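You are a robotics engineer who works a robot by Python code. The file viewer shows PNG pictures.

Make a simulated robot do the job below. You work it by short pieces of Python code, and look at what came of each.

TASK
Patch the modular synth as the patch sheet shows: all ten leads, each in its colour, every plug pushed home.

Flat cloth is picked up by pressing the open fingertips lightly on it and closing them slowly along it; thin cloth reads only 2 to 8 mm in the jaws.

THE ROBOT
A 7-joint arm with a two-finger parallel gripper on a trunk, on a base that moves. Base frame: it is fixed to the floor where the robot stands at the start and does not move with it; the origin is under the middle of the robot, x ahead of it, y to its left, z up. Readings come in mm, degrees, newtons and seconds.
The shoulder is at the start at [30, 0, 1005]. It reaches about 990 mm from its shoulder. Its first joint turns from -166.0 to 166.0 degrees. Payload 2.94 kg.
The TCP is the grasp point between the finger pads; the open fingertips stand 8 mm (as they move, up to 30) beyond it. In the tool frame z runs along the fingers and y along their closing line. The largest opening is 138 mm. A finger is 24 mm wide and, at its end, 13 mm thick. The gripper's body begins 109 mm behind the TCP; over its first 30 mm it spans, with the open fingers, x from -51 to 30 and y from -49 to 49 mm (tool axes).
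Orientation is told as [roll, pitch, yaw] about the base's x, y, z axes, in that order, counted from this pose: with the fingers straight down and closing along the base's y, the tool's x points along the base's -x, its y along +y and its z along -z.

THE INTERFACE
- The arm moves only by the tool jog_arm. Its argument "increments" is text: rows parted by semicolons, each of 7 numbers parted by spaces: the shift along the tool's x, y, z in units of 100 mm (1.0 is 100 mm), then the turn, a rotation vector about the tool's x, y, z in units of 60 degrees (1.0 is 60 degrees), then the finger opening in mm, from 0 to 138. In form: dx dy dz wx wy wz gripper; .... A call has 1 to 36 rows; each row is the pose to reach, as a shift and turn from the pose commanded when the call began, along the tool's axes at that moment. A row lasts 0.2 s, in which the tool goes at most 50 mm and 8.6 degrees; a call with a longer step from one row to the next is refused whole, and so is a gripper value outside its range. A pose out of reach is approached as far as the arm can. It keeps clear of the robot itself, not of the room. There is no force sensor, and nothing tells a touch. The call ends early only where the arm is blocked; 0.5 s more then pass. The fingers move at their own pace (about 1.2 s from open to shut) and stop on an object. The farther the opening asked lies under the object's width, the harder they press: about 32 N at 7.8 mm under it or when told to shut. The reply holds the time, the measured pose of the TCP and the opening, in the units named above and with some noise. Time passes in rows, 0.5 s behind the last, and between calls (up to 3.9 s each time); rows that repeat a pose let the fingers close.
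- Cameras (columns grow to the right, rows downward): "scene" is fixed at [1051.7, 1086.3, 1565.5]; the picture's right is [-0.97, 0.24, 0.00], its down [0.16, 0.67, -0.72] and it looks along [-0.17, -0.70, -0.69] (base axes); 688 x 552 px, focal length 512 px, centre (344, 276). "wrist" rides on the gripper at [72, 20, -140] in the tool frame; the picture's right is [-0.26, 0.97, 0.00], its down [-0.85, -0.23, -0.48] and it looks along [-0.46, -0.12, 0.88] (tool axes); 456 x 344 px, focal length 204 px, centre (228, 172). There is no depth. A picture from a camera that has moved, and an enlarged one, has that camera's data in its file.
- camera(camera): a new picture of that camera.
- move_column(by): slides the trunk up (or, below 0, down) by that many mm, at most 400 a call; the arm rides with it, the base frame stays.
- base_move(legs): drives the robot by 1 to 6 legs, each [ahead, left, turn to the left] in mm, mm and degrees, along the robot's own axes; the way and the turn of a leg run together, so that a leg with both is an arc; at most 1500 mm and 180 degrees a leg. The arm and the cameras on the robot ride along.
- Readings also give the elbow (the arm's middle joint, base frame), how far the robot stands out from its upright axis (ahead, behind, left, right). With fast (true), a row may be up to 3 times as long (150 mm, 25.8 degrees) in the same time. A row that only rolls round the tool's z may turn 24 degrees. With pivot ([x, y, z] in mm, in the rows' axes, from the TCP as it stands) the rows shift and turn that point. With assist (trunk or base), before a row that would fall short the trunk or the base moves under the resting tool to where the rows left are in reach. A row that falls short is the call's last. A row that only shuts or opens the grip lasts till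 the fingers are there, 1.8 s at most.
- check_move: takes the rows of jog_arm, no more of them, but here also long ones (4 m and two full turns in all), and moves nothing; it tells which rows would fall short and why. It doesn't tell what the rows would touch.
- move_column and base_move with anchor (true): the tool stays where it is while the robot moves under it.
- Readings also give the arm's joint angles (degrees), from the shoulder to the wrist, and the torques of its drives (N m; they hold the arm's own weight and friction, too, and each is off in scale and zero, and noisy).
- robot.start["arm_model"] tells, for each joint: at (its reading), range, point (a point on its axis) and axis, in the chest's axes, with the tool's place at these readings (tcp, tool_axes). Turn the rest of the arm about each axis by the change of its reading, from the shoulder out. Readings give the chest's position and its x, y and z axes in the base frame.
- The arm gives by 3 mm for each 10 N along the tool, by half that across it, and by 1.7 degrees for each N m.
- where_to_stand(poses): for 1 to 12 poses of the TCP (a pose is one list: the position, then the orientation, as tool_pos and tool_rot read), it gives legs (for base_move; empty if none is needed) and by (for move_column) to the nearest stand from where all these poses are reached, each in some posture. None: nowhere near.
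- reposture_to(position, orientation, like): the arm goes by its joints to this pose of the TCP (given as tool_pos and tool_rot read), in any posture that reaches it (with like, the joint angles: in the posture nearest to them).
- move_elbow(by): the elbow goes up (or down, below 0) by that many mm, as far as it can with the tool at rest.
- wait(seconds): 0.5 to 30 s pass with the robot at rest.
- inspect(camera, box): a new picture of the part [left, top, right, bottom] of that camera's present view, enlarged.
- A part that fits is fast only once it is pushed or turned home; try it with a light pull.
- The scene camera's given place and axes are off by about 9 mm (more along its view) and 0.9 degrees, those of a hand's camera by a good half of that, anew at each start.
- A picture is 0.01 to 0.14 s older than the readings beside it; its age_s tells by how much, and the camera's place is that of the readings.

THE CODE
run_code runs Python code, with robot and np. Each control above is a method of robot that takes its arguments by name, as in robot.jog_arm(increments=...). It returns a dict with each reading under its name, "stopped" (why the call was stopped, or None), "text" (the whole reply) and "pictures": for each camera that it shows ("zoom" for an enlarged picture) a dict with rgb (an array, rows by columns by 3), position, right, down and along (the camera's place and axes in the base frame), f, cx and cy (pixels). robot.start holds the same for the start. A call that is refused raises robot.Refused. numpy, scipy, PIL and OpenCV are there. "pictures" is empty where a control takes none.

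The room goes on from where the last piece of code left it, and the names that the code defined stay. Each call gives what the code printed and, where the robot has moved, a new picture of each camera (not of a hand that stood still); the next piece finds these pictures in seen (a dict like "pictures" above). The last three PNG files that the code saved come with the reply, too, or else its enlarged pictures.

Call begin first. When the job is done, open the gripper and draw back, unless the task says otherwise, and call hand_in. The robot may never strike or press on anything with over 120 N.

Request:
begin()

```text
The code runs in /workdir/runs/start0.
clock: 0.0
tool_pos: [409.1, -140.4, 1065.7]
tool_rot: [0.0, 0.0, 0.0]
width: 138.1
joint angles: [19.6, 3.1, -0.6, 96.6, 0.0, 80.3, -20.2]
joint torques: [0.25, -10.41, 0.75, -7.77, -0.05, -0.02, 0.02]
elbow: [80.9, -21.0, 1362.1]
trunk travel left (down, up): [-225.0, 229.0]
robot x, y, heading: [1.1, 0.9, 0.3]
stands out: [460.0, 283.0, 283.0, 283.0]
chest position: [-0.3, 0.3, 1004.6]
chest axes: [[1.0, 0.0, 0.0], [0.0, 1.0, 0.0], [0.0, 0.0, 1.0]]
at 0 s; pictures: scene, wrist
```

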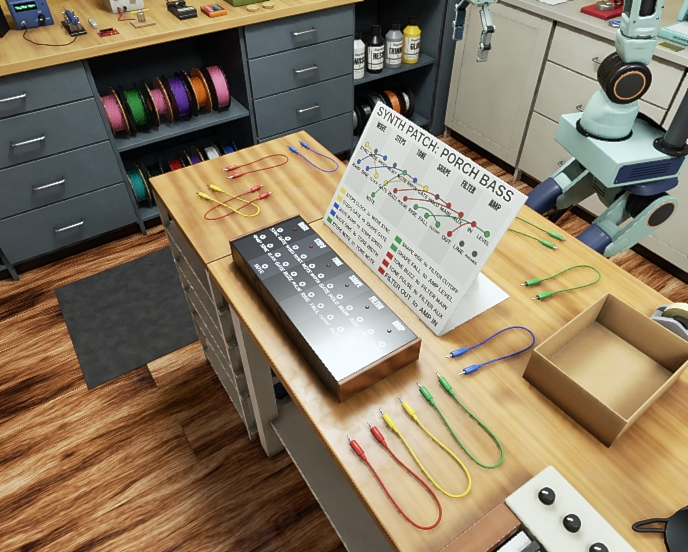

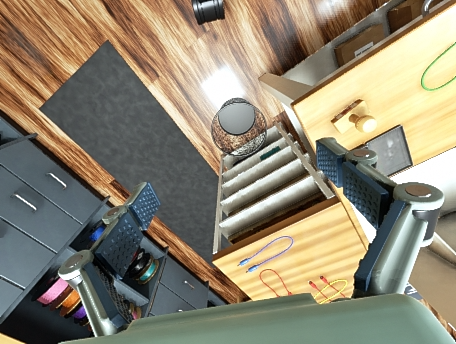

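```python
from PIL import Image
import json
print({k:v for k,v in robot.start.items() if k not in('pictures',)})
def save(p,name,scale=1):
    im=Image.fromarray(p['rgb'].astype(np.uint8))
    if scale!=1: im=im.resize((int(im.width*scale),int(im.height*scale)),Image.LANCZOS)
    im.save(name)
r=robot.inspect(camera='scene',box=[320,90,540,340]); save(r['pictures']['zoom'],'a.png'); print(r['text'])
print({k:v for k,v in r['pictures']['zoom'].items() if k!='rgb'}, r['pictures']['zoom']['rgb'].shape)
r=robot.inspect(camera='scene',box=[220,200,440,410]); save(r['pictures']['zoom'],'b.png')
```

```text
{'stopped': None, 'text': 'clock: 0.0\ntool_pos: [409.1, -140.4, 1065.7]\ntool_rot: [0.0, 0.0, 0.0]\nwidth: 138.1\njoint angles: [19.6, 3.1, -0.6, 96.6, 0.0, 80.3, -20.2]\njoint torques: [0.25, -10.41, 0.75, -7.77, -0.05, -0.02, 0.02]\nelbow: [80.9, -21.0, 1362.1]\ntrunk travel left (down, up): [-225.0, 229.0]\nrobot x, y, heading: [1.1, 0.9, 0.3]\nstands out: [460.0, 283.0, 283.0, 283.0]\nchest position: [-0.3, 0.3, 1004.6]\nchest axes: [[1.0, 0.0, 0.0], [0.0, 1.0, 0.0], [0.0, 0.0, 1.0]]', 'clock': 0.0, 'tool_pos': [409.1, -140.4, 1065.7], 'tool_rot': [0.0, 0.0, 0.0], 'width': 138.1, 'joint angles': [19.6, 3.1, -0.6, 96.6, 0.0, 80.3, -20.2], 'joint torques': [0.25, -10.41, 0.75, -7.77, -0.05, -0.02, 0.02], 'elbow': [80.9, -21.0, 1362.1], 'trunk travel left (down, up)': [-225.0, 229.0], 'robot x, y, heading': [1.1, 0.9, 0.3], 'stands out': [460.0, 283.0, 283.0, 283.0], 'chest position': [-0.3, 0.3, 1004.6], 'chest axes': [[1.0, 0.0, 0.0], [0.0, 1.0, 0.0], [0.0, 0.0, 1.0]], 'arm_model': {'at': [19.61, 3.07, -0.64, 96.6, 0.01, 80.33, -20.25], 'range': [[-164.0, 164.0], [-84.0, 118.0], [-147.0, 147.0], [2.0, 147.0], [-164.0, 164.0], [-115.0, 115.0], [-172.0, 172.0]], 'point':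 [[30.0, 0.0, -140.0], [30.0, 0.0, 0.0], [35.4, -1.9, 107.8], [80.2, -18.3, 357.7], [189.2, -58.5, 372.6], [409.3, -139.7, 332.6], [409.3, -139.7, 262.6]], 'axis': [[0.0, 0.0, -1.0], [0.3355, 0.942, 0.0], [0.0504, -0.0179, 0.9986], [0.3461, 0.9382, -0.0006], [0.9249, -0.3412, -0.1679], [0.3461, 0.9382, -0.0003], [-0.0001, -0.0003, -1.0]], 'slides': [False, False, False, False, False, False, False], 'tcp': [409.3, -139.8, 60.6], 'tool_axes': [[-1.0, 0.0, 0.0001], [0.0, 1.0, -0.0003], [-0.0001, -0.0003, -1.0]]}}
2.21 times; it has an f, cx and cy of its own
{'position': array([1051.7, 1086.3, 1565.5]), 'right': array([-0.9719,  0.2354,  0.    ]), 'down': array([ 0.1634,  0.6748, -0.7197]), 'along': array([-0.1694, -0.6995, -0.6943]), 'f': 1129.9, 'cx': 154.1, 'cy': 410.7, 'age_s': 0.025} (552, 688, 3)
at 0 s; pictures: a.png, b.png
```

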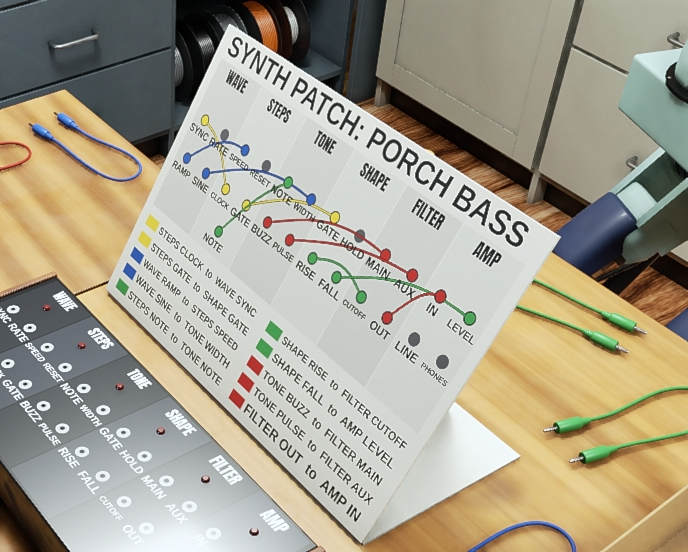

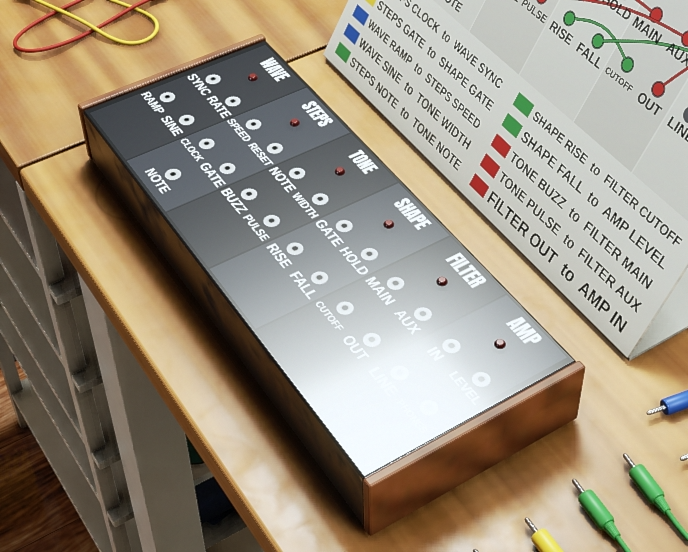

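```python
def zoom(cam,box,name):
    r=robot.inspect(camera=cam,box=[int(round(b)) for b in box]); p=r['pictures']['zoom']; save(p,name); return p
zA=zoom('scene',[170,120,350,240],'a.png')
zB=zoom('scene',[330,340,530,540],'b.png')
zC=zoom('scene',[430,200,630,390],'c.png')
```

```text
at 0 s; pictures: a.png, b.png, c.png
```

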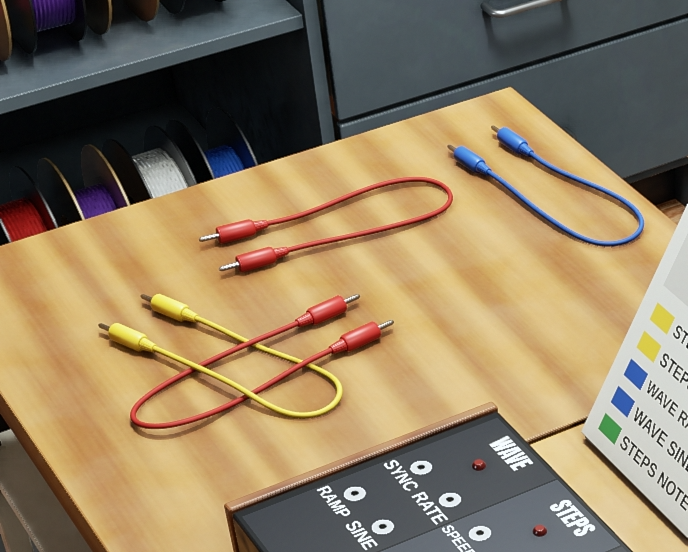

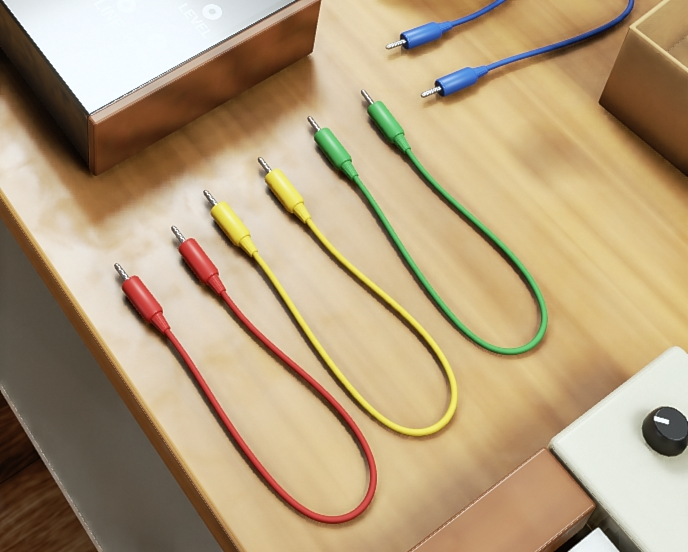

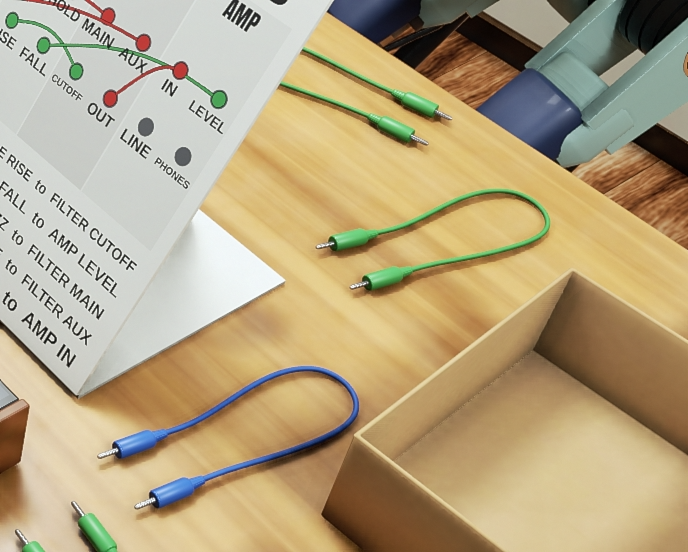

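```python
zD=zoom('scene',[320,170,420,270],'a.png')
zE=zoom('scene',[370,225,480,340],'b.png')
zF=zoom('scene',[345,115,505,270],'c.png')
```

```text
at 0 s; pictures: a.png, b.png, c.png
```

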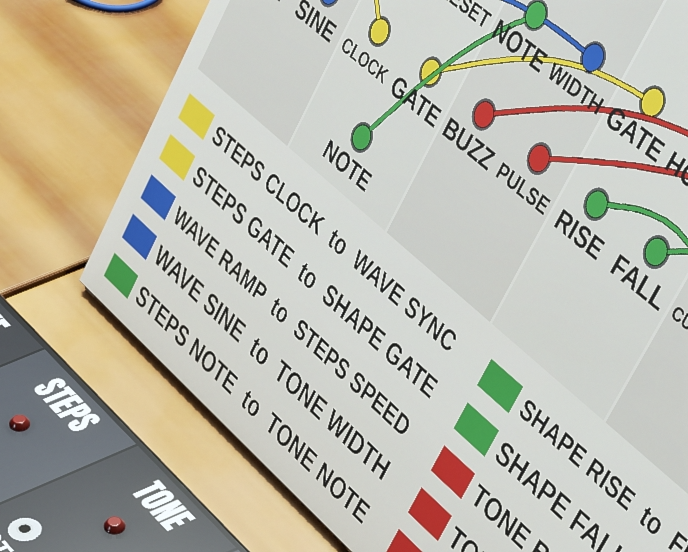

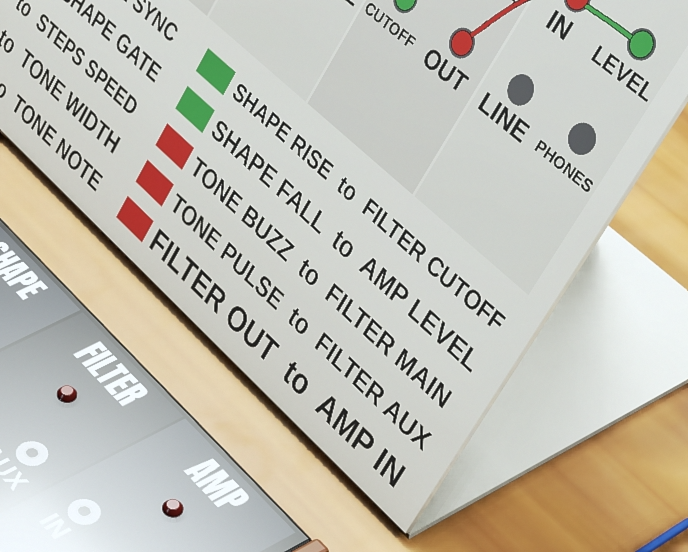

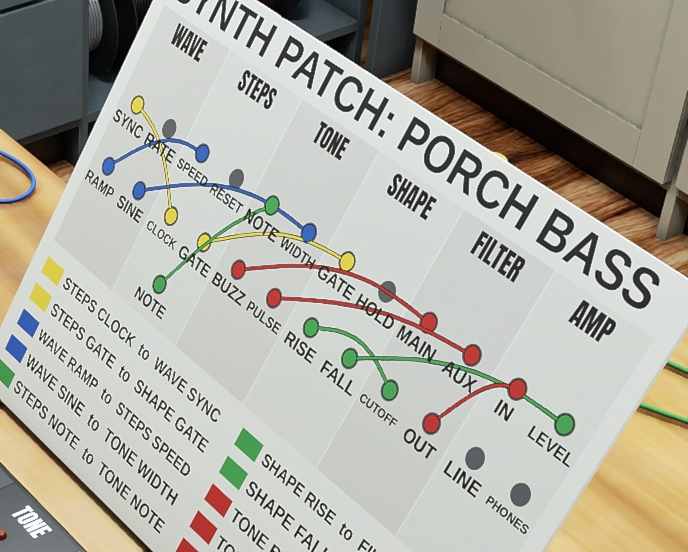

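```python
def ray(p,u,v):
    d=p['along']+p['right']*(u-p['cx'])/p['f']+p['down']*(v-p['cy'])/p['f']
    return np.array(p['position'],float),d/np.linalg.norm(d)
def onz(p,u,v,z):
    o,d=ray(p,u,v); return o+d*(z-o[2])/d[2]
def proj(p,X):
    X=np.array(X,float)-p['position']; z=X@p['along']
    return np.stack([p['cx']+p['f']*(X@p['right'])/z,p['cy']+p['f']*(X@p['down'])/z],-1)
def tri(rays):
    A=np.zeros((3,3));b=np.zeros(3)
    for o,d in rays:
        M=np.eye(3)-np.outer(d,d);A+=M;b+=M@o
    X=np.linalg.solve(A,b)
    return X,[round(float(np.linalg.norm(np.cross(X-o,d))),1) for o,d in rays]
np.set_printoptions(precision=2,suppress=True,linewidth=150)
S0=robot.start['pictures']['scene'];W0=robot.start['pictures']['wrist']
print({k:v for k,v in W0.items() if k!='rgb'})
zW=zoom('wrist',[200,180,400,320],'a.png')
save(S0,'b.png',2)
print(tri([ray(S0,303,130),ray(W0,213,258)]))
```

```text
{'position': array([ 336.9, -119.4, 1205.2]), 'right': array([ 0.26,  0.96, -0.  ]), 'down': array([ 0.85, -0.23,  0.48]), 'along': array([ 0.46, -0.13, -0.88]), 'f': 204.2, 'cx': 228.0, 'cy': 172.0, 'age_s': 0.04}
(array([ 832.05, -306.75,  802.03]), [15.7, 15.7])
at 0 s; pictures: a.png, b.png
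```

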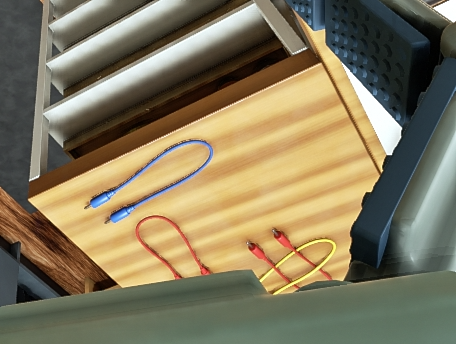

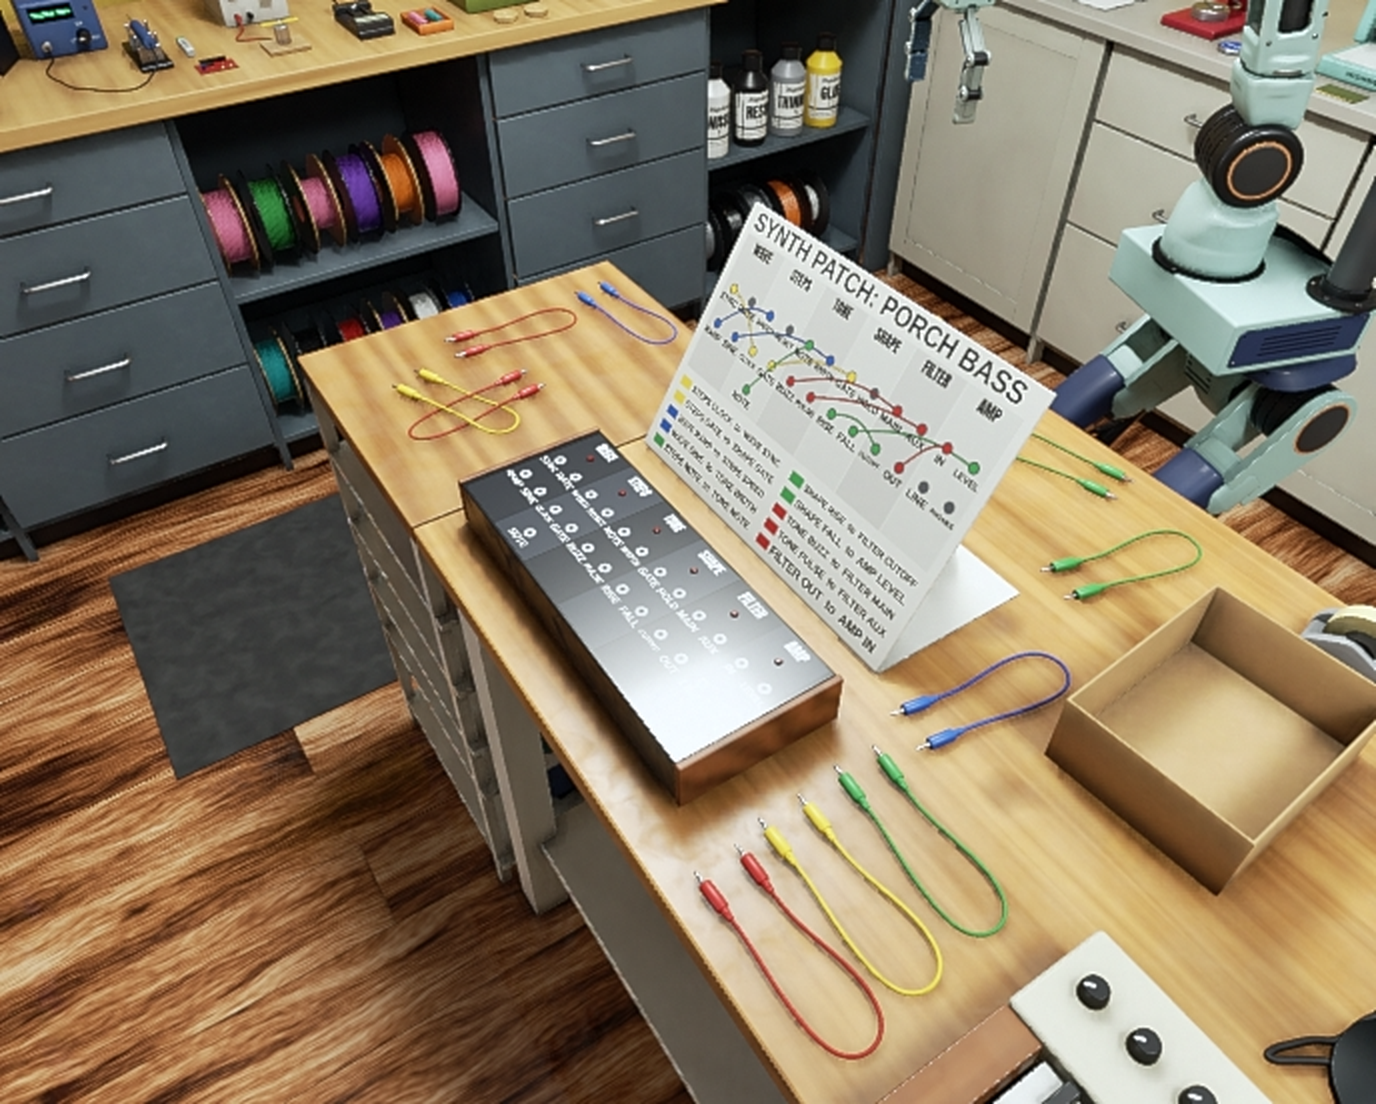

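```python
np.set_printoptions(precision=4,suppress=True,linewidth=150)
print({k:v for k,v in W0.items() if k!='rgb'})
np.set_printoptions(precision=1,suppress=True,linewidth=150)
print(tri([ray(zA,511,87),ray(zW,28,197)]))
print(tri([ray(zA,447,146),ray(zW,105,222)]))
print(tri([ray(zA,492,126),ray(zW,85,207)]))
print(tri([ray(zA,361,296),ray(zW,249,241)]))
for z in (760,800):
  print(z)
  for n,(u,v) in dict(farcornerR=(608,261),farcornerL=(298,356),jointL=(412,527),nearL=(800,1100),backedge=(1215,515),back2=(1340,600),synFL=(680,803),synBR=(838,718),sheetR=(880,671),sheetL=(646,443),stand=(1018,594),box1=(1047,752),box2=(1218,892),red=(715,895),yel=(780,845),grn=(890,765),blue=(915,705),grn2=(1065,565),grn3=(1115,472),yel2=(408,392),red2=(513,377),red3=(462,336),blue2=(588,298)).items():
    print(n,onz(S0,u/2,v/2,z))
```

```text
{'position': array([ 336.9, -119.4, 1205.2]), 'right': array([ 0.263 ,  0.9648, -0.0008]), 'down': array([ 0.8482, -0.2308,  0.4767]), 'along': array([ 0.4597, -0.1261, -0.8791]), 'f': 204.2, 'cx': 228.0, 'cy': 172.0, 'age_s': 0.04}
(array([ 833. , -307.1,  805.1]), [10.3, 10.3])
(array([ 897.8, -219.1,  811.8]), [9.3, 9.3])
(array([ 860.1, -237.3,  813.3]), [9.6, 9.6])
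(array([985.3, -37.5, 812.9]), [8.2, 8.2])
760
farcornerR [ 821.6 -410.3  760. ]
farcornerL [1297.3 -243.2  760. ]
jointL [1157.3  158.5  760. ]
nearL [911.2 853.2 760. ]
backedge [237.2 359.9 760. ]
back2 [187.7 513.3 760. ]
synFL [939.1 590.7 760. ]
synBR [768.3 534.6 760. ]
sheetR [707.2 489.  760. ]
sheetL [860.1  67.7 760. ]
stand [521.9 423.2 760. ]
box1 [590.2 618.4 760. ]
box2 [518.  781.3 760. ]
red [930.9 684.1 760. ]
yel [863.8 652.3 760. ]
grn [739.4 597.1 760. ]
blue [689.5 537.4 760. ]
grn2 [450.1 394.4 760. ]
grn3 [309.8 260.6 760. ]
yel2 [1150.  -117.4  760. ]
red2 [1007.8 -119.5  760. ]
red3 [1067.6 -241.2  760. ]
blue2 [ 872.1 -303.9  760. ]
800
farcornerR [ 833. -336.  800.]
farcornerL [1285.1 -177.2  800. ]
jointL [1152.1  204.6  800. ]
nearL [918.2 864.8 800. ]
backedge [277.6 395.9 800. ]
back2 [230.6 541.8 800. ]
synFL [944.7 615.3 800. ]
synBR [782.4 562.  800. ]
sheetR [724.3 518.7 800. ]
sheetL [869.6 118.3 800. ]
stand [548.2 456.1 800. ]
box1 [613.1 641.6 800. ]
box2 [544.5 796.5 800. ]
red [936.9 704.1 800. ]
yel [873.2 673.8 800. ]
grn [754.9 621.4 800. ]
blue [707.5 564.7 800. ]
grn2 [480.  428.8 800. ]
grn3 [346.6 301.6 800. ]
yel2 [1145.1  -57.7  800. ]
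red2 [1010.   -59.7  800. ]
red3 [1066.9 -175.3  800. ]
blue2 [ 881.  -234.8  800. ]
at 0 s; pictures: none, as the robot has not moved
```

```python
import cv2
from scipy.spatial.transform import Rotation as Rot, Slerp
R0=np.diag([-1.,1,-1])
def rpy2R(r): return Rot.from_euler('xyz',r,degrees=True).as_matrix()@R0
def R2rpy(R): return Rot.from_matrix(R@R0.T).as_euler('xyz',degrees=True)
th=np.radians(19.4)
N=np.array([np.cos(th),np.sin(th),0]);T=np.array([-np.sin(th),np.cos(th),0]);Z=np.array([0,0,1.])
def nt(X): X=np.array(X,float);return np.stack([X@N,X@T,X[...,2]],-1)
def B(n,t,z): return n*N+t*T+z*Z
for n,(u,v) in dict(wb1=(290,468),wb0=(30,560),wb2=(893,275),wc=(1035,362),mat1=(108,580),mat2=(178,778),cab=(505,880),cab2=(410,720),leg=(540,915)).items():
    X=onz(S0,u/2,v/2,0);print(n,X,nt(X))
for n,(u,v,z) in dict(wbtop=(0,150,900),wbtop2=(700,8,900)).items():
    X=onz(S0,u/2,v/2,z);print(n,X,nt(X))
for n,(u,v,z) in dict(basket=(238,116,0),baskettop=(240,128,300),mat=(108,40,0),mat2=(40,108,0),wb=(0,118,0),wb2=(110,205,0),benchcorner=(292,102,805),bench2=(390,0,805),wheel=(208,20,0)).items():
    X=onz(W0,u,v,z);print(n,X,nt(X))
```

```text
wb1 [1532.7 -999.7    0. ] [ 1113.6 -1452.      0. ]
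wb0 [2073.3 -805.     0. ] [ 1688.2 -1447.9     0. ]
wb2 [ -228.  -1530.7     0. ] [ -723.5 -1368.      0. ]
wc [-426.1 -993.7    0. ] [-732.  -795.8    0. ]
mat1 [1897.8 -699.5    0. ] [ 1557.7 -1290.1     0. ]
mat2 [1695.7 -139.     0. ] [1553.3 -694.3    0. ]
cab [1147.8  197.2    0. ] [1148.1 -195.2    0. ]
cab2 [1285.7 -171.3   -0. ] [1155.8 -588.7   -0. ]
leg [1099.7  271.6    0. ] [1127.5 -109.1    0. ]
wbtop [1730.5 -729.2  900. ] [ 1390.  -1262.6   900. ]
wbtop2 [  480.3 -1166.9   900. ] [   65.4 -1260.2   900. ]
basket [ 623.3 -138.     0. ] [ 542.1 -337.2    0. ]
baskettop [ 606.5 -137.5  300. ] [ 526.3 -331.2  300. ]
mat [  90.  -671.7    0. ] [-138.3 -663.5    0. ]
mat2 [  280.3 -1224.      0. ] [ -142.2 -1247.7     0. ]
wb [  267.  -1490.3     0. ] [ -243.2 -1494.3     0. ]
wb2 [ 1005.6 -1203.3     0. ] [  548.9 -1469.      0. ]
benchcorner [433.4 -21.4 805. ] [ 401.7 -164.1  805. ]
bench2 [322.5 141.  805. ] [351.   25.9 805. ]
wheel [ 144.1 -167.1    0. ] [  80.4 -205.4    0. ]
at 0 s; pictures: none, as the robot has not moved
```

```python
ST={'last':robot.start,'w':138.0}
def pose(r=None):
    r=r or ST['last']; return np.array(r['tool_pos'],float),rpy2R(r['tool_rot'])
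def sync(r=None):
    ST['p'],ST['R']=pose(r)
sync()
def brief(r=None):
    r=r or ST['last']; p,R=pose(r)
    print('t',r['clock'],'ntz',nt(p),'rot',r['tool_rot'],'w',r['width'],'q',r['joint angles'],'stop',r['stopped'])
def rows_for(poses,p0=None,R0_=None):
    p0=ST['p'] if p0 is None else p0; R_=ST['R'] if R0_ is None else R0_
    out=[]
    for p,R,w in poses:
        d=R_.T@(p-p0)/100; rv=np.degrees(Rot.from_matrix(R_.T@R).as_rotvec())/60
        out.append(' '.join('%.5f'%x for x in (*d,*rv))+' %.2f'%w)
    return '; '.join(out)
def interp(p0,Ra,p1,Rb,step=40,ang=7,w0=None,w1=None,ease=True):
    rv=Rot.from_matrix(Ra.T@Rb).as_rotvec()
    n=max(1,int(np.ceil(max(np.linalg.norm(p1-p0)/step,np.degrees(np.linalg.norm(rv))/ang)-1e-6)))
    s=np.arange(1,n+1)/n
    if ease and n>=3:
        wts=np.array([.5]+[1.]*(n-1)+[.5]); s=np.cumsum(wts)/wts.sum()
    return [(p0+(p1-p0)*a,Ra@Rot.from_rotvec(rv*a).as_matrix(),w1) for a in s]
def run(poses,**kw):
    r=None
    for i in range(0,len(poses),36):
        ch=poses[i:i+36]
        r=robot.jog_arm(increments=rows_for(ch),**kw); ST['last']=r
        ST['w']=ch[-1][2]
        if r['stopped']:
            print('STOPPED',r['text']); sync(r); raise RuntimeError('stopped')
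        ST['p'],ST['R']=ch[-1][0].copy(),ch[-1][1].copy()
    return r
def path(wps,step=40,ang=7,w=None):
    w=ST['w'] if w is None else w
    p,R=ST['p'],ST['R'];ps=[]
    for q,Q in wps:
        q=p if q is None else np.array(q,float); Q=R if Q is None else Q
        ps+=interp(p,R,q,Q,step,ang,w1=w); p,R=q,Q
    return ps
def go(p=None,R=None,step=40,ang=7,w=None,**kw): return run(path([(p,R)],step,ang,w),**kw)
def grip(w,n=1): return run([(ST['p'],ST['R'],w)]*n)
def check(wps):
    r=robot.check_move(increments=rows_for([(np.array(p,float),R,ST['w']) for p,R in wps])); return r['text']
def Rtool(az,tilt=0):
    # az: direction (deg from N toward T) in which the tool's -x points when the fingers are down; tilt>0: fingers lean toward az
    return rpy2R([0,-tilt,az+np.degrees(th)])
def pic(cam='wrist'): return robot.camera(camera=cam)['pictures'][cam]
print(Rtool(0,30))
ps=[]
for i in range(5):
    r=robot.wait(seconds=.5); print(r['tool_pos'],r['tool_rot'],r['width'],r['joint torques'])
print(check([(B(350,-20,1200),Rtool(20,0))]))
```

```text
[[-0.8 -0.3  0.5]
 [-0.3  0.9  0.2]
 [-0.5  0.  -0.9]]
[409.1, -140.4, 1065.7] [0.0, 0.0, 0.0] 138.1 [0.05, -10.48, 0.34, -7.82, -0.05, -0.04, 0.0]
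[409.1, -140.4, 1065.7] [0.0, 0.0, 0.0] 138.1 [0.19, -10.42, 0.48, -7.92, -0.06, -0.02, -0.02]
[409.1, -140.4, 1065.7] [0.0, 0.0, 0.0] 138.1 [0.48, -10.49, 0.16, -7.72, -0.08, -0.05, -0.03]
[409.1, -140.4, 1065.7] [0.0, 0.0, 0.0] 138.1 [0.39, -10.61, 0.41, -7.81, -0.05, -0.05, -0.01]
[409.1, -140.4, 1065.7] [0.0, 0.0, 0.0] 138.1 [0.15, -10.39, 0.37, -7.74, -0.05, -0.02, -0.06]
every row is in reach
at 3 s; pictures: scene, wrist
```

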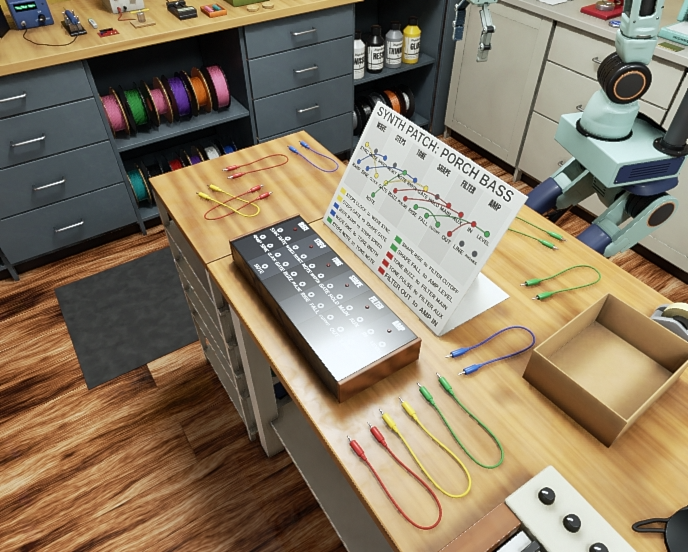

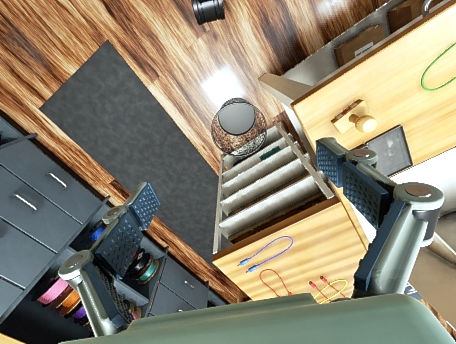

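```python
def onplane(p,u,v,nrm,c):
    o,d=ray(p,u,v); return o+d*(c-o@nrm)/(d@nrm)
print(nt(onplane(S0,1055/2,392/2,T,249)),nt(onplane(S0,757/2,201/2,T,-177)))
print('syn top', nt(onplane(S0,680/2,766/2,T,266)),nt(onplane(S0,843/2,678/2,T,270)))
print('box top', nt(onplane(S0,1068/2,698/2,T,401)))
r=robot.move_column(by=150); ST['last']=r; sync(); brief()
go(B(420,100,1200),Rtool(20,0)); brief()
```

```text
[ 710.6  249.  1068.6] [ 709.6 -177.  1067.9]
syn top [1094.7  266.   854.1] [926.6 270.  859.3]
box top [792.8 401.  878.4]
t 4.9 ntz [ 340.1 -268.1 1215.1] rot [0.0, 0.0, 0.0] w 138.1 q [19.6, 3.1, -0.6, 96.4, 0.0, 80.6, -20.2] stop None
t 8.2 ntz [ 418.8  103.3 1199.1] rot [-0.2, 0.2, 39.5] w 138.1 q [-21.1, 3.8, 15.2, 98.3, -1.3, 78.0, -2.8] stop None
at 8 s; pictures: scene, wrist
```

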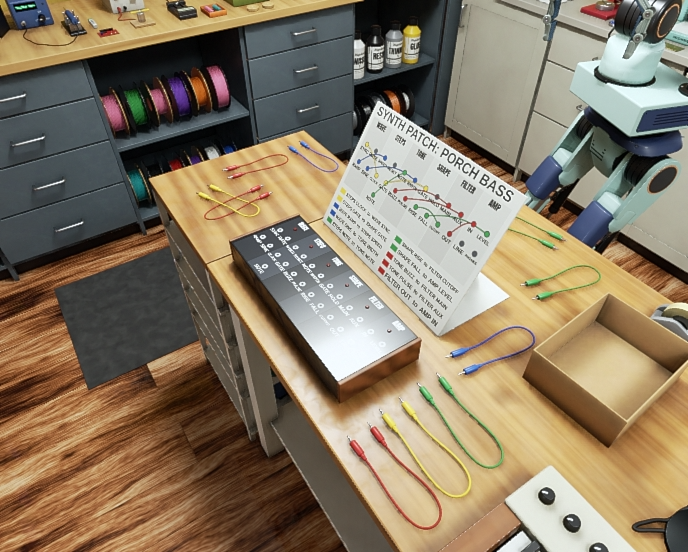

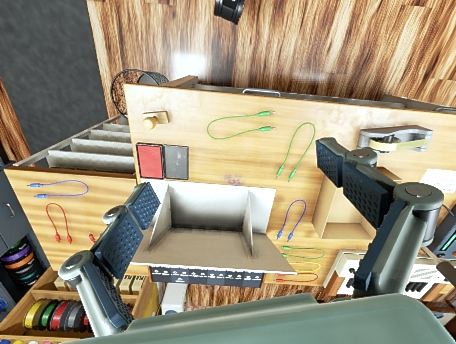

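```python
def settle(s=0.5):
    r=robot.wait(seconds=s); ST['last']=r; return r
settle(1); brief(); print(nt(ST['p']))
grip(0)
VIEWS=[]
def snap(box=None):
    r=robot.camera(camera='wrist') if box is None else robot.inspect(camera='wrist',box=[int(round(b)) for b in box])
    p=r['pictures']['wrist' if box is None else 'zoom']
    p['tp'],p['tR']=pose(ST['last']); return p
r=robot.camera(camera='wrist'); print(r.keys()); print(r['text'])
go(B(480,170,1000),Rtool(20,0)); settle(1); brief()
p=snap(); save(p,'a.png',2); VIEWS.append(p)
np.set_printoptions(precision=4)
print(p['tR'].T@(p['position']-p['tp']),p['tR'].T@p['right'],p['tR'].T@p['down'],p['tR'].T@p['along'])
np.set_printoptions(precision=1)
q=snap([170,120,290,210]); save(q,'b.png'); print(proj(q,q['tp']))
```

```text
t 9.2 ntz [ 418.6  102.9 1199.3] rot [0.0, 0.0, 39.4] w 138.1 q [-21.0, 3.7, 15.2, 98.5, -1.1, 77.9, -3.0] stop None
[ 420.  100. 1200.]
dict_keys(['stopped', 'text', 'taken', 'pictures'])
taken
t 13.5 ntz [ 478.8  172.  1001.9] rot [0.0, 0.0, 39.4] w 0.1 q [-29.1, 26.9, 15.8, 102.1, -9.1, 52.2, 9.5] stop None
[  73.5555   21.2077 -139.3   ] [-0.2626  0.965   0.    ] [-0.8484 -0.2309 -0.4766] [-0.4598 -0.1251  0.8791]
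[214.8 203. ]
at 13 s; pictures: scene, wrist, a.png, b.png
```

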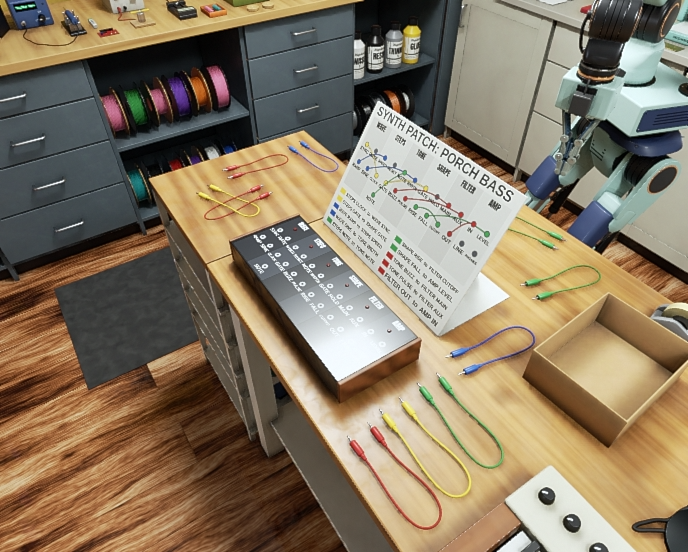

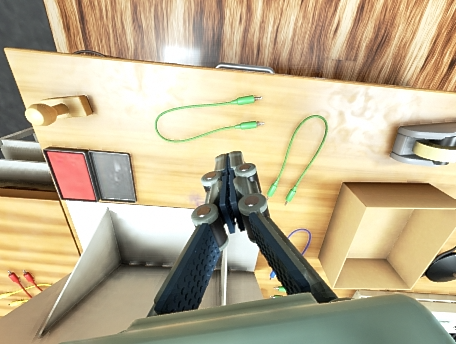

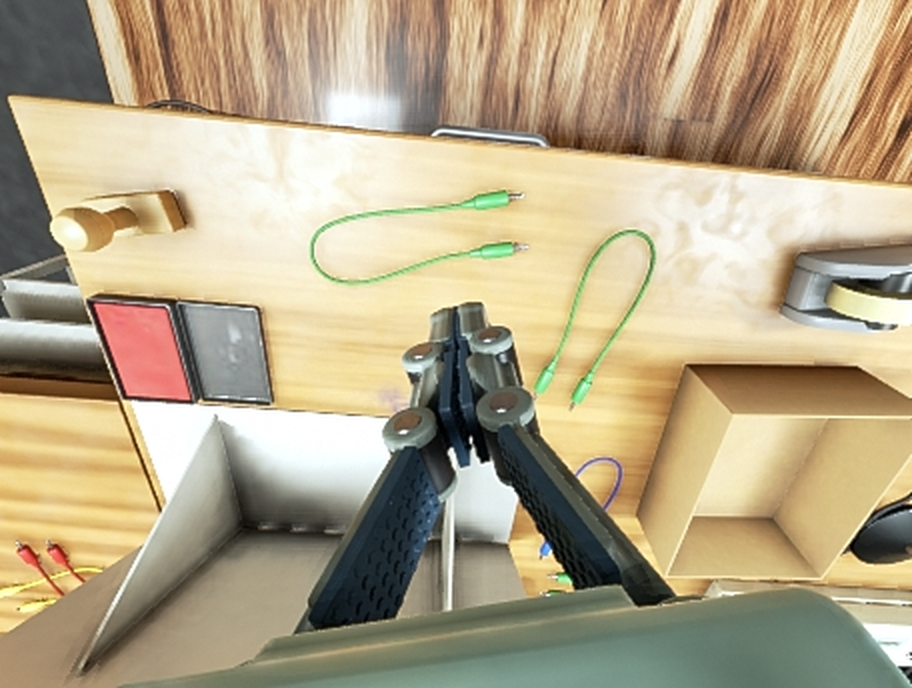

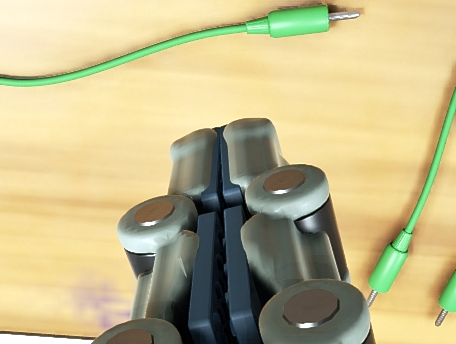

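```python
CAMP=np.array([72,20,-140.])
CAMR=np.array([[-0.2626,0.965,0.],[-0.8484,-0.2309,-0.4766],[-0.4598,-0.1251,0.8791]]).T
u_,s_,vt_=np.linalg.svd(CAMR);CAMR=u_@vt_
def camtool(p):
    Rc=np.stack([p['right'],p['down'],p['along']],1); u_,s_,vt_=np.linalg.svd(Rc);Rc=u_@vt_
    R=Rc@CAMR.T; return p['position']-R@CAMP,R
np.set_printoptions(precision=2)
for x in ([12,0,30],[12,0,20],[12,0,8],[0,0,30]): print(x,proj(q,q['tp']+q['tR']@np.array(x)))
def rep():
    p=snap(); a,R=camtool(p); 
    print('cmd',nt(ST['p']),'read-cmd',nt(p['tp']-ST['p']),'cam-cmd',nt(a-ST['p']),'rot read',np.degrees(Rot.from_matrix(ST['R'].T@p['tR']).as_rotvec()),'rot cam',np.degrees(Rot.from_matrix(ST['R'].T@R).as_rotvec()), ST['last']['chest position'])
    return p
rep();settle();rep()
for d in ([1,0,0],[2,0,0],[5,0,0],[10,0,0],[10,10,0],[10,20,0],[0,0,0],[-40,0,0],[-40,-40,0],[-40,-40,-40],[0,0,0]):
    go(B(480+d[0],170+d[1],1000+d[2])); settle(); rep()
```

```text
[12, 0, 30] [201.83  96.88]
[12, 0, 20] [200.88 113.28]
[12, 0, 8] [199.59 135.32]
[0, 0, 30] [215.58 142.54]
cmd [ 480.  170. 1000.] read-cmd [-1.18  2.02  1.9 ] cam-cmd [-3.05  2.63  1.2 ] rot read [0. 0. 0.] rot cam [ 0. -0. -0.] [1.0, -0.1, 1155.3]
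cmd [ 480.  170. 1000.] read-cmd [-1.08  1.99  1.9 ] cam-cmd [-3.05  2.63  1.2 ] rot read [0. 0. 0.] rot cam [ 0. -0. -0.] [1.0, -0.1, 1155.3]
cmd [ 481.  170. 1000.] read-cmd [-1.44  2.29  1.8 ] cam-cmd [-2.78  2.13  1.35] rot read [0. 0. 0.] rot cam [ 0.08 -0.01  0.01] [1.0, -0.1, 1155.3]
cmd [ 482.  170. 1000.] read-cmd [-1.72  1.93  0.8 ] cam-cmd [-2.91  1.54  0.34] rot read [0. 0. 0.] rot cam [ 0.19 -0.06 -0.05] [1.0, -0.1, 1155.3]
cmd [ 485.  170. 1000.] read-cmd [-1.95  1.06 -0.1 ] cam-cmd [-1.14  1.5   0.28] rot read [0. 0. 0.] rot cam [ 0.1  -0.03 -0.07] [1.0, -0.1, 1155.3]
cmd [ 490.  170. 1000.] read-cmd [-0.54  0.92  0.9 ] cam-cmd [-2.28  1.57 -0.9 ] rot read [0. 0. 0.] rot cam [ 0.14 -0.04  0.02] [1.0, -0.1, 1155.3]
cmd [ 490.  180. 1000.] read-cmd [ 0.15 -0.52  1.4 ] cam-cmd [0.49 0.78 1.81] rot read [0. 0. 0.] rot cam [ 0.19 -0.03  0.01] [1.0, -0.1, 1155.3]
cmd [ 490.  190. 1000.] read-cmd [-0.11  0.49  0.5 ] cam-cmd [-1.17  1.59  0.31] rot read [0. 0. 0.] rot cam [ 0.11  0.02 -0.05] [1.0, -0.1, 1155.3]
cmd [ 480.  170. 1000.] read-cmd [-2.16  1.94  0.7 ] cam-cmd [-1.11  1.51  0.73] rot read [0. 0. 0.] rot cam [ 0.06 -0.    0.  ] [1.0, -0.1, 1155.3]
cmd [ 440.  170. 1000.] read-cmd [-1.68  0.8   0.3 ] cam-cmd [-1.91  0.51  0.47] rot read [0. 0. 0.] rot cam [ 0.06 -0.04 -0.05] [1.0, -0.1, 1155.3]
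cmd [ 440.  130. 1000.] read-cmd [-2.36 -1.47  0.9 ] cam-cmd [-2.94 -0.73  0.67] rot read [0. 0. 0.] rot cam [ 0.15 -0.1  -0.07] [1.0, -0.1, 1155.3]
cmd [440. 130. 960.] read-cmd [-1.46 -0.73  0.5 ] cam-cmd [-2.18 -0.28 -0.45] rot read [0. 0. 0.] rot cam [ 0.15 -0.08 -0.08] [1.0, -0.1, 1155.3]
cmd [ 480.  170. 1000.] read-cmd [-2.83 -0.26 -0.8 ] cam-cmd [-2.31  0.28 -1.5 ] rot read [ 0.  -0.1  0.1] rot cam [ 0.12 -0.04 -0.  ] [1.0, -0.1, 1155.3]
at 26 s; pictures: scene, wrist
```

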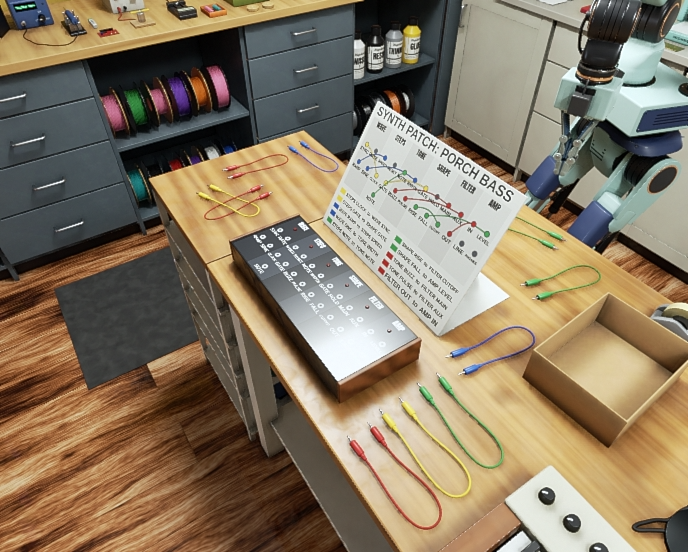

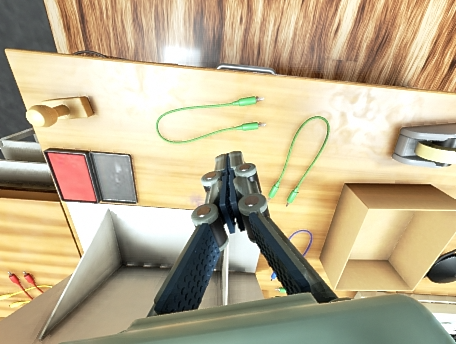

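```python
VIEWS=[]
plan=[(480,170,930,20,0),(480,150,920,20,25),(470,150,920,20,-25),(480,150,920,-30,0),(480,150,920,-60,20),(480,150,920,70,0),(490,150,920,100,20),(490,170,920,100,-25),(490,170,900,50,0)]
print(check([(B(n,t,z),Rtool(a,ti)) for n,t,z,a,ti in plan]))
grip(100)
for n,t,z,a,ti in plan:
    go(B(n,t,z),Rtool(a,ti)); settle(1); brief(); p=snap(); p['cp'],p['cR']=ST['p'].copy(),ST['R'].copy(); VIEWS.append(p)
def montage(ims,cols,name):
    ims=[i['rgb'] if isinstance(i,dict) else i for i in ims]
    h=max(i.shape[0] for i in ims);w=max(i.shape[1] for i in ims);rows=(len(ims)+cols-1)//cols
    M=np.zeros((rows*h,cols*w,3),np.uint8)
    for k,i in enumerate(ims): M[k//cols*h:k//cols*h+i.shape[0],k%cols*w:k%cols*w+i.shape[1]]=i
    Image.fromarray(M).save(name)
montage(VIEWS,3,'a.png')
```

```text
every row is in reach
t 29.4 ntz [476.6  169.62 932.7 ] rot [-0.1, -0.2, 39.4] w 99.5 q [-30.4, 33.3, 13.9, 105.0, -11.4, 42.9, 11.1] stop None
t 31.8 ntz [478.98 149.59 920.4 ] rot [0.0, -24.8, 39.4] w 99.5 q [-37.4, 24.7, 1.5, 129.5, -19.0, 1.0, 18.2] stop None
t 34.9 ntz [468.51 150.85 921.2 ] rot [0.0, 24.8, 39.5] w 99.5 q [-29.7, 49.7, 15.3, 81.4, -10.8, 75.4, 7.9] stop None
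t 38.1 ntz [479.21 149.62 919.8 ] rot [0.1, 0.0, -10.6] w 99.5 q [-36.2, 33.3, 3.3, 106.4, -2.7, 40.3, 51.7] stop None
t 40.9 ntz [480.27 150.52 922.  ] rot [0.2, -20.0, -40.3] w 99.5 q [-65.8, 35.7, -19.7, 108.5, -14.2, 38.0, 101.2] stop None
t 46.3 ntz [479.64 150.85 921.1 ] rot [0.0, 0.1, 89.3] w 99.5 q [-17.1, 36.5, 28.0, 106.3, -24.1, 43.3, -31.0] stop None
t 49.1 ntz [488.67 150.   919.4 ] rot [-0.1, -20.1, 119.3] w 99.5 q [9.0, 46.8, 49.0, 106.1, -20.8, 40.8, -74.0] stop None
t 52.1 ntz [489.27 170.36 919.5 ] rot [0.2, 24.7, 119.4] w 99.5 q [-35.5, 44.6, 24.3, 95.0, -44.3, 64.2, -37.0] stop None
t 55.2 ntz [488.16 170.53 899.1 ] rot [-0.2, 0.1, 69.4] w 99.5 q [-22.7, 39.9, 23.7, 103.0, -22.9, 42.0, -10.5] stop None
at 55 s; pictures: scene, wrist, a.png
```

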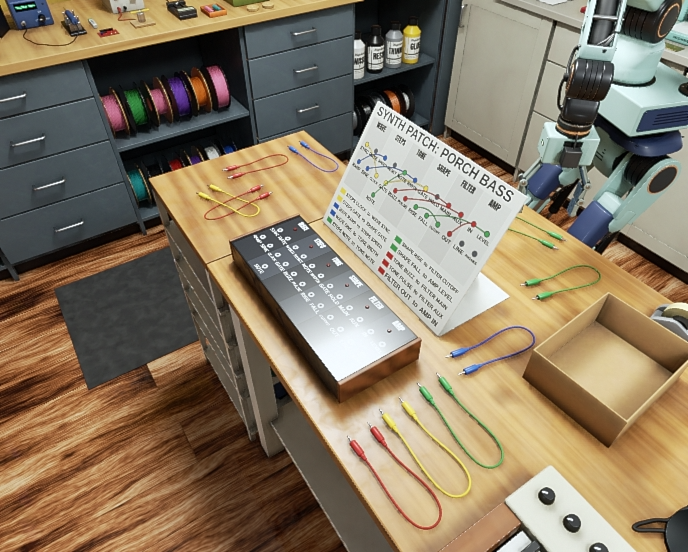

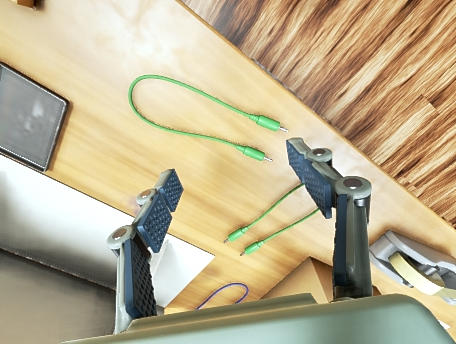

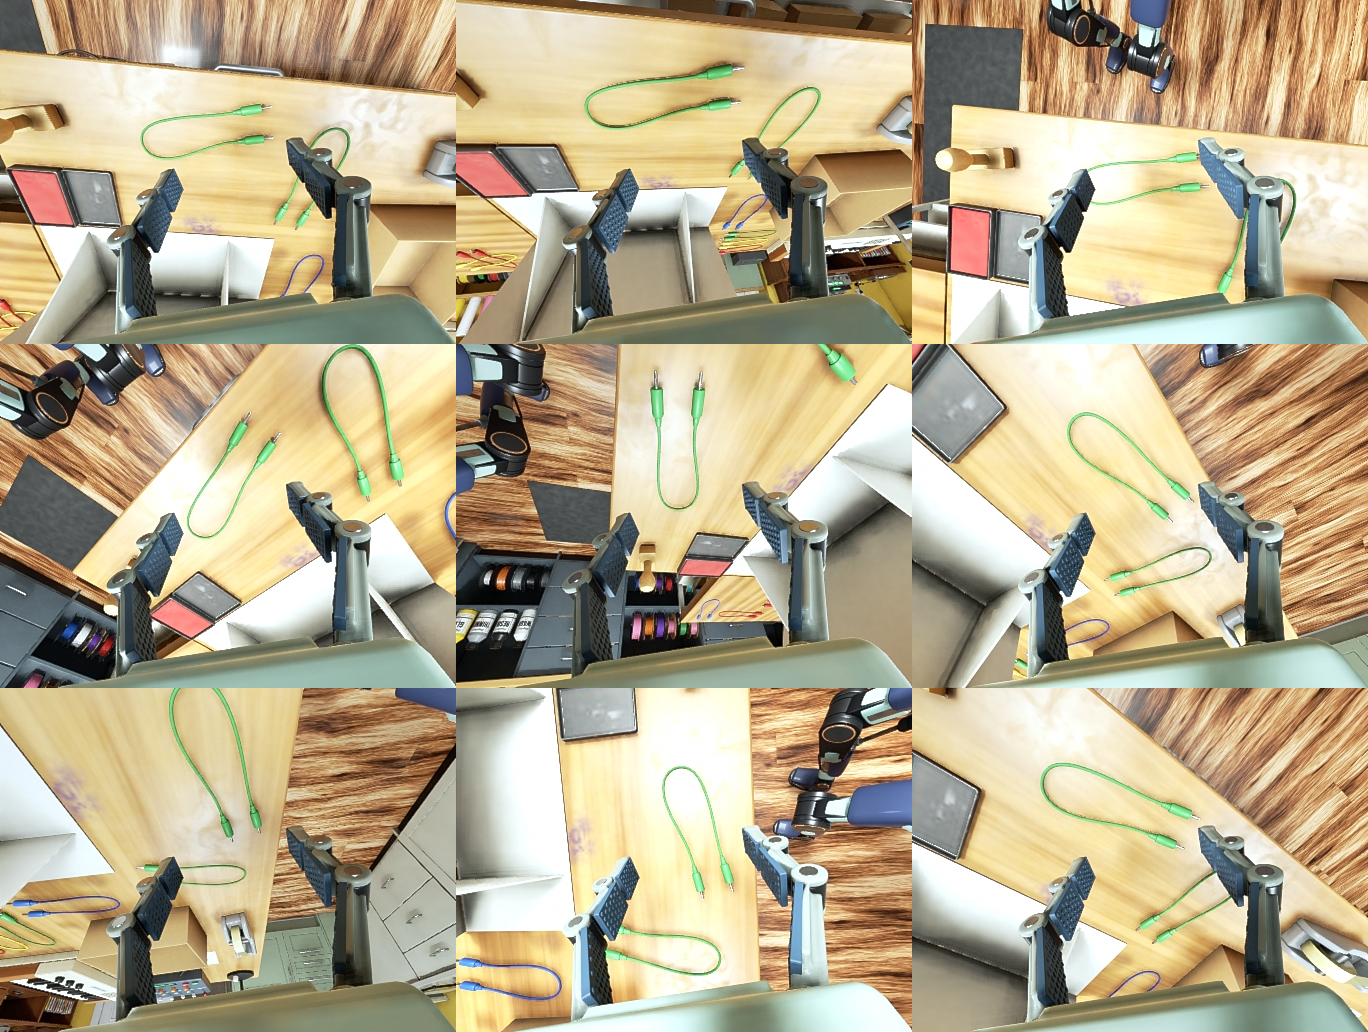

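```python
from scipy.optimize import least_squares
from scipy import ndimage as ndi
def cmask(rgb,col):
    h=cv2.cvtColor(np.ascontiguousarray(rgb.astype(np.uint8)),cv2.COLOR_RGB2HSV).astype(int);H,S,V=h[...,0],h[...,1],h[...,2]
    if col=='g': return (H>45)&(H<80)&(S>55)&(V>60)
    if col=='b': return (H>100)&(H<125)&(S>90)&(V>90)
    if col=='r': return ((H<6)|(H>170))&(S>90)&(V>80)
    if col=='y': return (H>23)&(H<35)&(S>100)&(V>120)
P0=[onz(VIEWS[0],u,v,806) for u,v in ((252,108),(255,139),(281,213),(304,217))]
print(nt(np.array(P0)))
obs=[];dbg=[]
for i,p in enumerate(VIEWS):
    big=cv2.resize(p['rgb'].astype(np.uint8),None,fx=4,fy=4,interpolation=cv2.INTER_CUBIC)
    m=cmask(big,'g'); im=big.copy()
    for j,X in enumerate(P0):
        u=proj(p,X); dep=(X-p['position'])@p['along']; rad=4*p['f']*4.3/dep
        if not(10<u[0]<446 and 10<u[1]<300): continue
        d=ndi.distance_transform_edt(m); core=d>rad
        lab,n=ndi.label(core)
        if n==0: continue
        cs=np.array(ndi.center_of_mass(core,lab,range(1,n+1)))[:,::-1]; cs=(cs+.5)/4
        k=np.argmin(np.linalg.norm(cs-u,axis=1))
        if np.linalg.norm(cs[k]-u)<14*230/dep:
            obs.append((i,j,cs[k])); cv2.circle(im,tuple((cs[k]*4).astype(int)),8,(255,0,0),-1)
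    dbg.append(cv2.resize(im,None,fx=.25,fy=.25,interpolation=cv2.INTER_AREA))
print([(i,j) for i,j,_ in obs])
def toolpose(p):
    a,R=camtool(p); return (a+p['tp'])/2, R
def camfrom(tp,tR,he):
    Rc=tR@CAMR@Rot.from_rotvec(np.radians(he[3:6])).as_matrix()
    return dict(position=tp+tR@(CAMP+he[:3]),right=Rc[:,0],down=Rc[:,1],along=Rc[:,2])
def res(x):
    he=x[:6];P=x[6:18].reshape(4,3);dp=x[18:].reshape(-1,3);out=[]
    for i,j,u in obs:
        tp,tR=toolpose(VIEWS[i]); c=camfrom(tp+dp[i],tR,he);c.update(f=VIEWS[i]['f'],cx=228,cy=172)
        out+=list((proj(c,P[j])-u)/.6)
    return np.r_[out,he[:3]/4,he[3:]/.5,dp.ravel()/.6,(P[1:,2]-P[0,2])/.3]
s=least_squares(res,np.r_[np.zeros(6),np.ravel(P0),np.zeros(27)],loss='soft_l1')
print(s.x[:6],np.sqrt(np.diag(np.linalg.inv(s.jac.T@s.jac)))[:9]);print(nt(s.x[6:18].reshape(4,3)));print(res(s.x)[:2*len(obs)]*.6)
HE=s.x[:6].copy()
```

```text
[[451.1  199.13 806.  ]
 [491.45 208.89 806.  ]
 [615.3  270.65 806.  ]
 [620.56 310.95 806.  ]]
[(0, 0), (0, 1), (0, 2), (0, 3), (1, 0), (1, 1), (1, 2), (2, 0), (2, 1), (2, 2), (3, 0), (3, 1), (3, 2), (3, 3), (4, 0), (4, 1), (4, 2), (5, 0), (5, 1), (5, 2), (5, 3), (6, 0), (6, 1), (6, 2), (7, 0), (7, 1), (7, 3), (8, 0), (8, 1), (8, 2), (8, 3)]
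[ 7.01  0.77 -1.14  0.36 -0.69  0.43] [2.56 1.31 3.08 0.35 0.31 0.38 1.12 0.8  3.11]
[[448.05 195.04 803.4 ]
 [488.07 203.43 803.36]
 [618.17 264.46 803.39]
 [628.19 303.68 803.37]]
[-0.95  0.32  0.23  0.15  0.36  0.13  0.04  0.74  0.43 -0.36 -0.06 -0.27 -0.23  0.3  -1.6   0.35 -0.01  0.23  0.47 -0.44  0.54 -0.26  0.02  0.59
 -0.33 -0.49 -0.3   0.06 -0.34 -0.9  -0.48 -0.28  8.87 14.18  0.38  0.22 -0.26 -0.11  1.03 -0.47  0.15 -0.04 -0.15  0.17  2.18  6.2  -0.55 -0.56
 -0.09 -0.37 -0.43 -1.45  0.36  0.13 -1.33 -0.32  0.09  0.28  0.29 -0.05 -0.04  0.38]
at 55 s; pictures: none, as the robot has not moved
```

```python
go(B(480,170,930),Rtool(20,0))
FZ={}
for w,boxes in ((100,[[140,155,216,212],[270,128,346,185]]),(60,[[150,135,310,255]]),(30,[[180,135,280,210]]),(12,[[190,135,270,195]])):
    grip(w); settle(); FZ[w]=[snap(b) for b in boxes]; print(ST['last']['width'])
grip(0); settle(); FZ[0]=[snap([190,135,270,195])]
montage(sum(FZ.values(),[]),3,'a.png')
zoom('scene',[500,100,615,192],'b.png');
```

```text
99.5
59.5
29.5
11.6
at 62 s; pictures: scene, wrist, a.png, b.png
```

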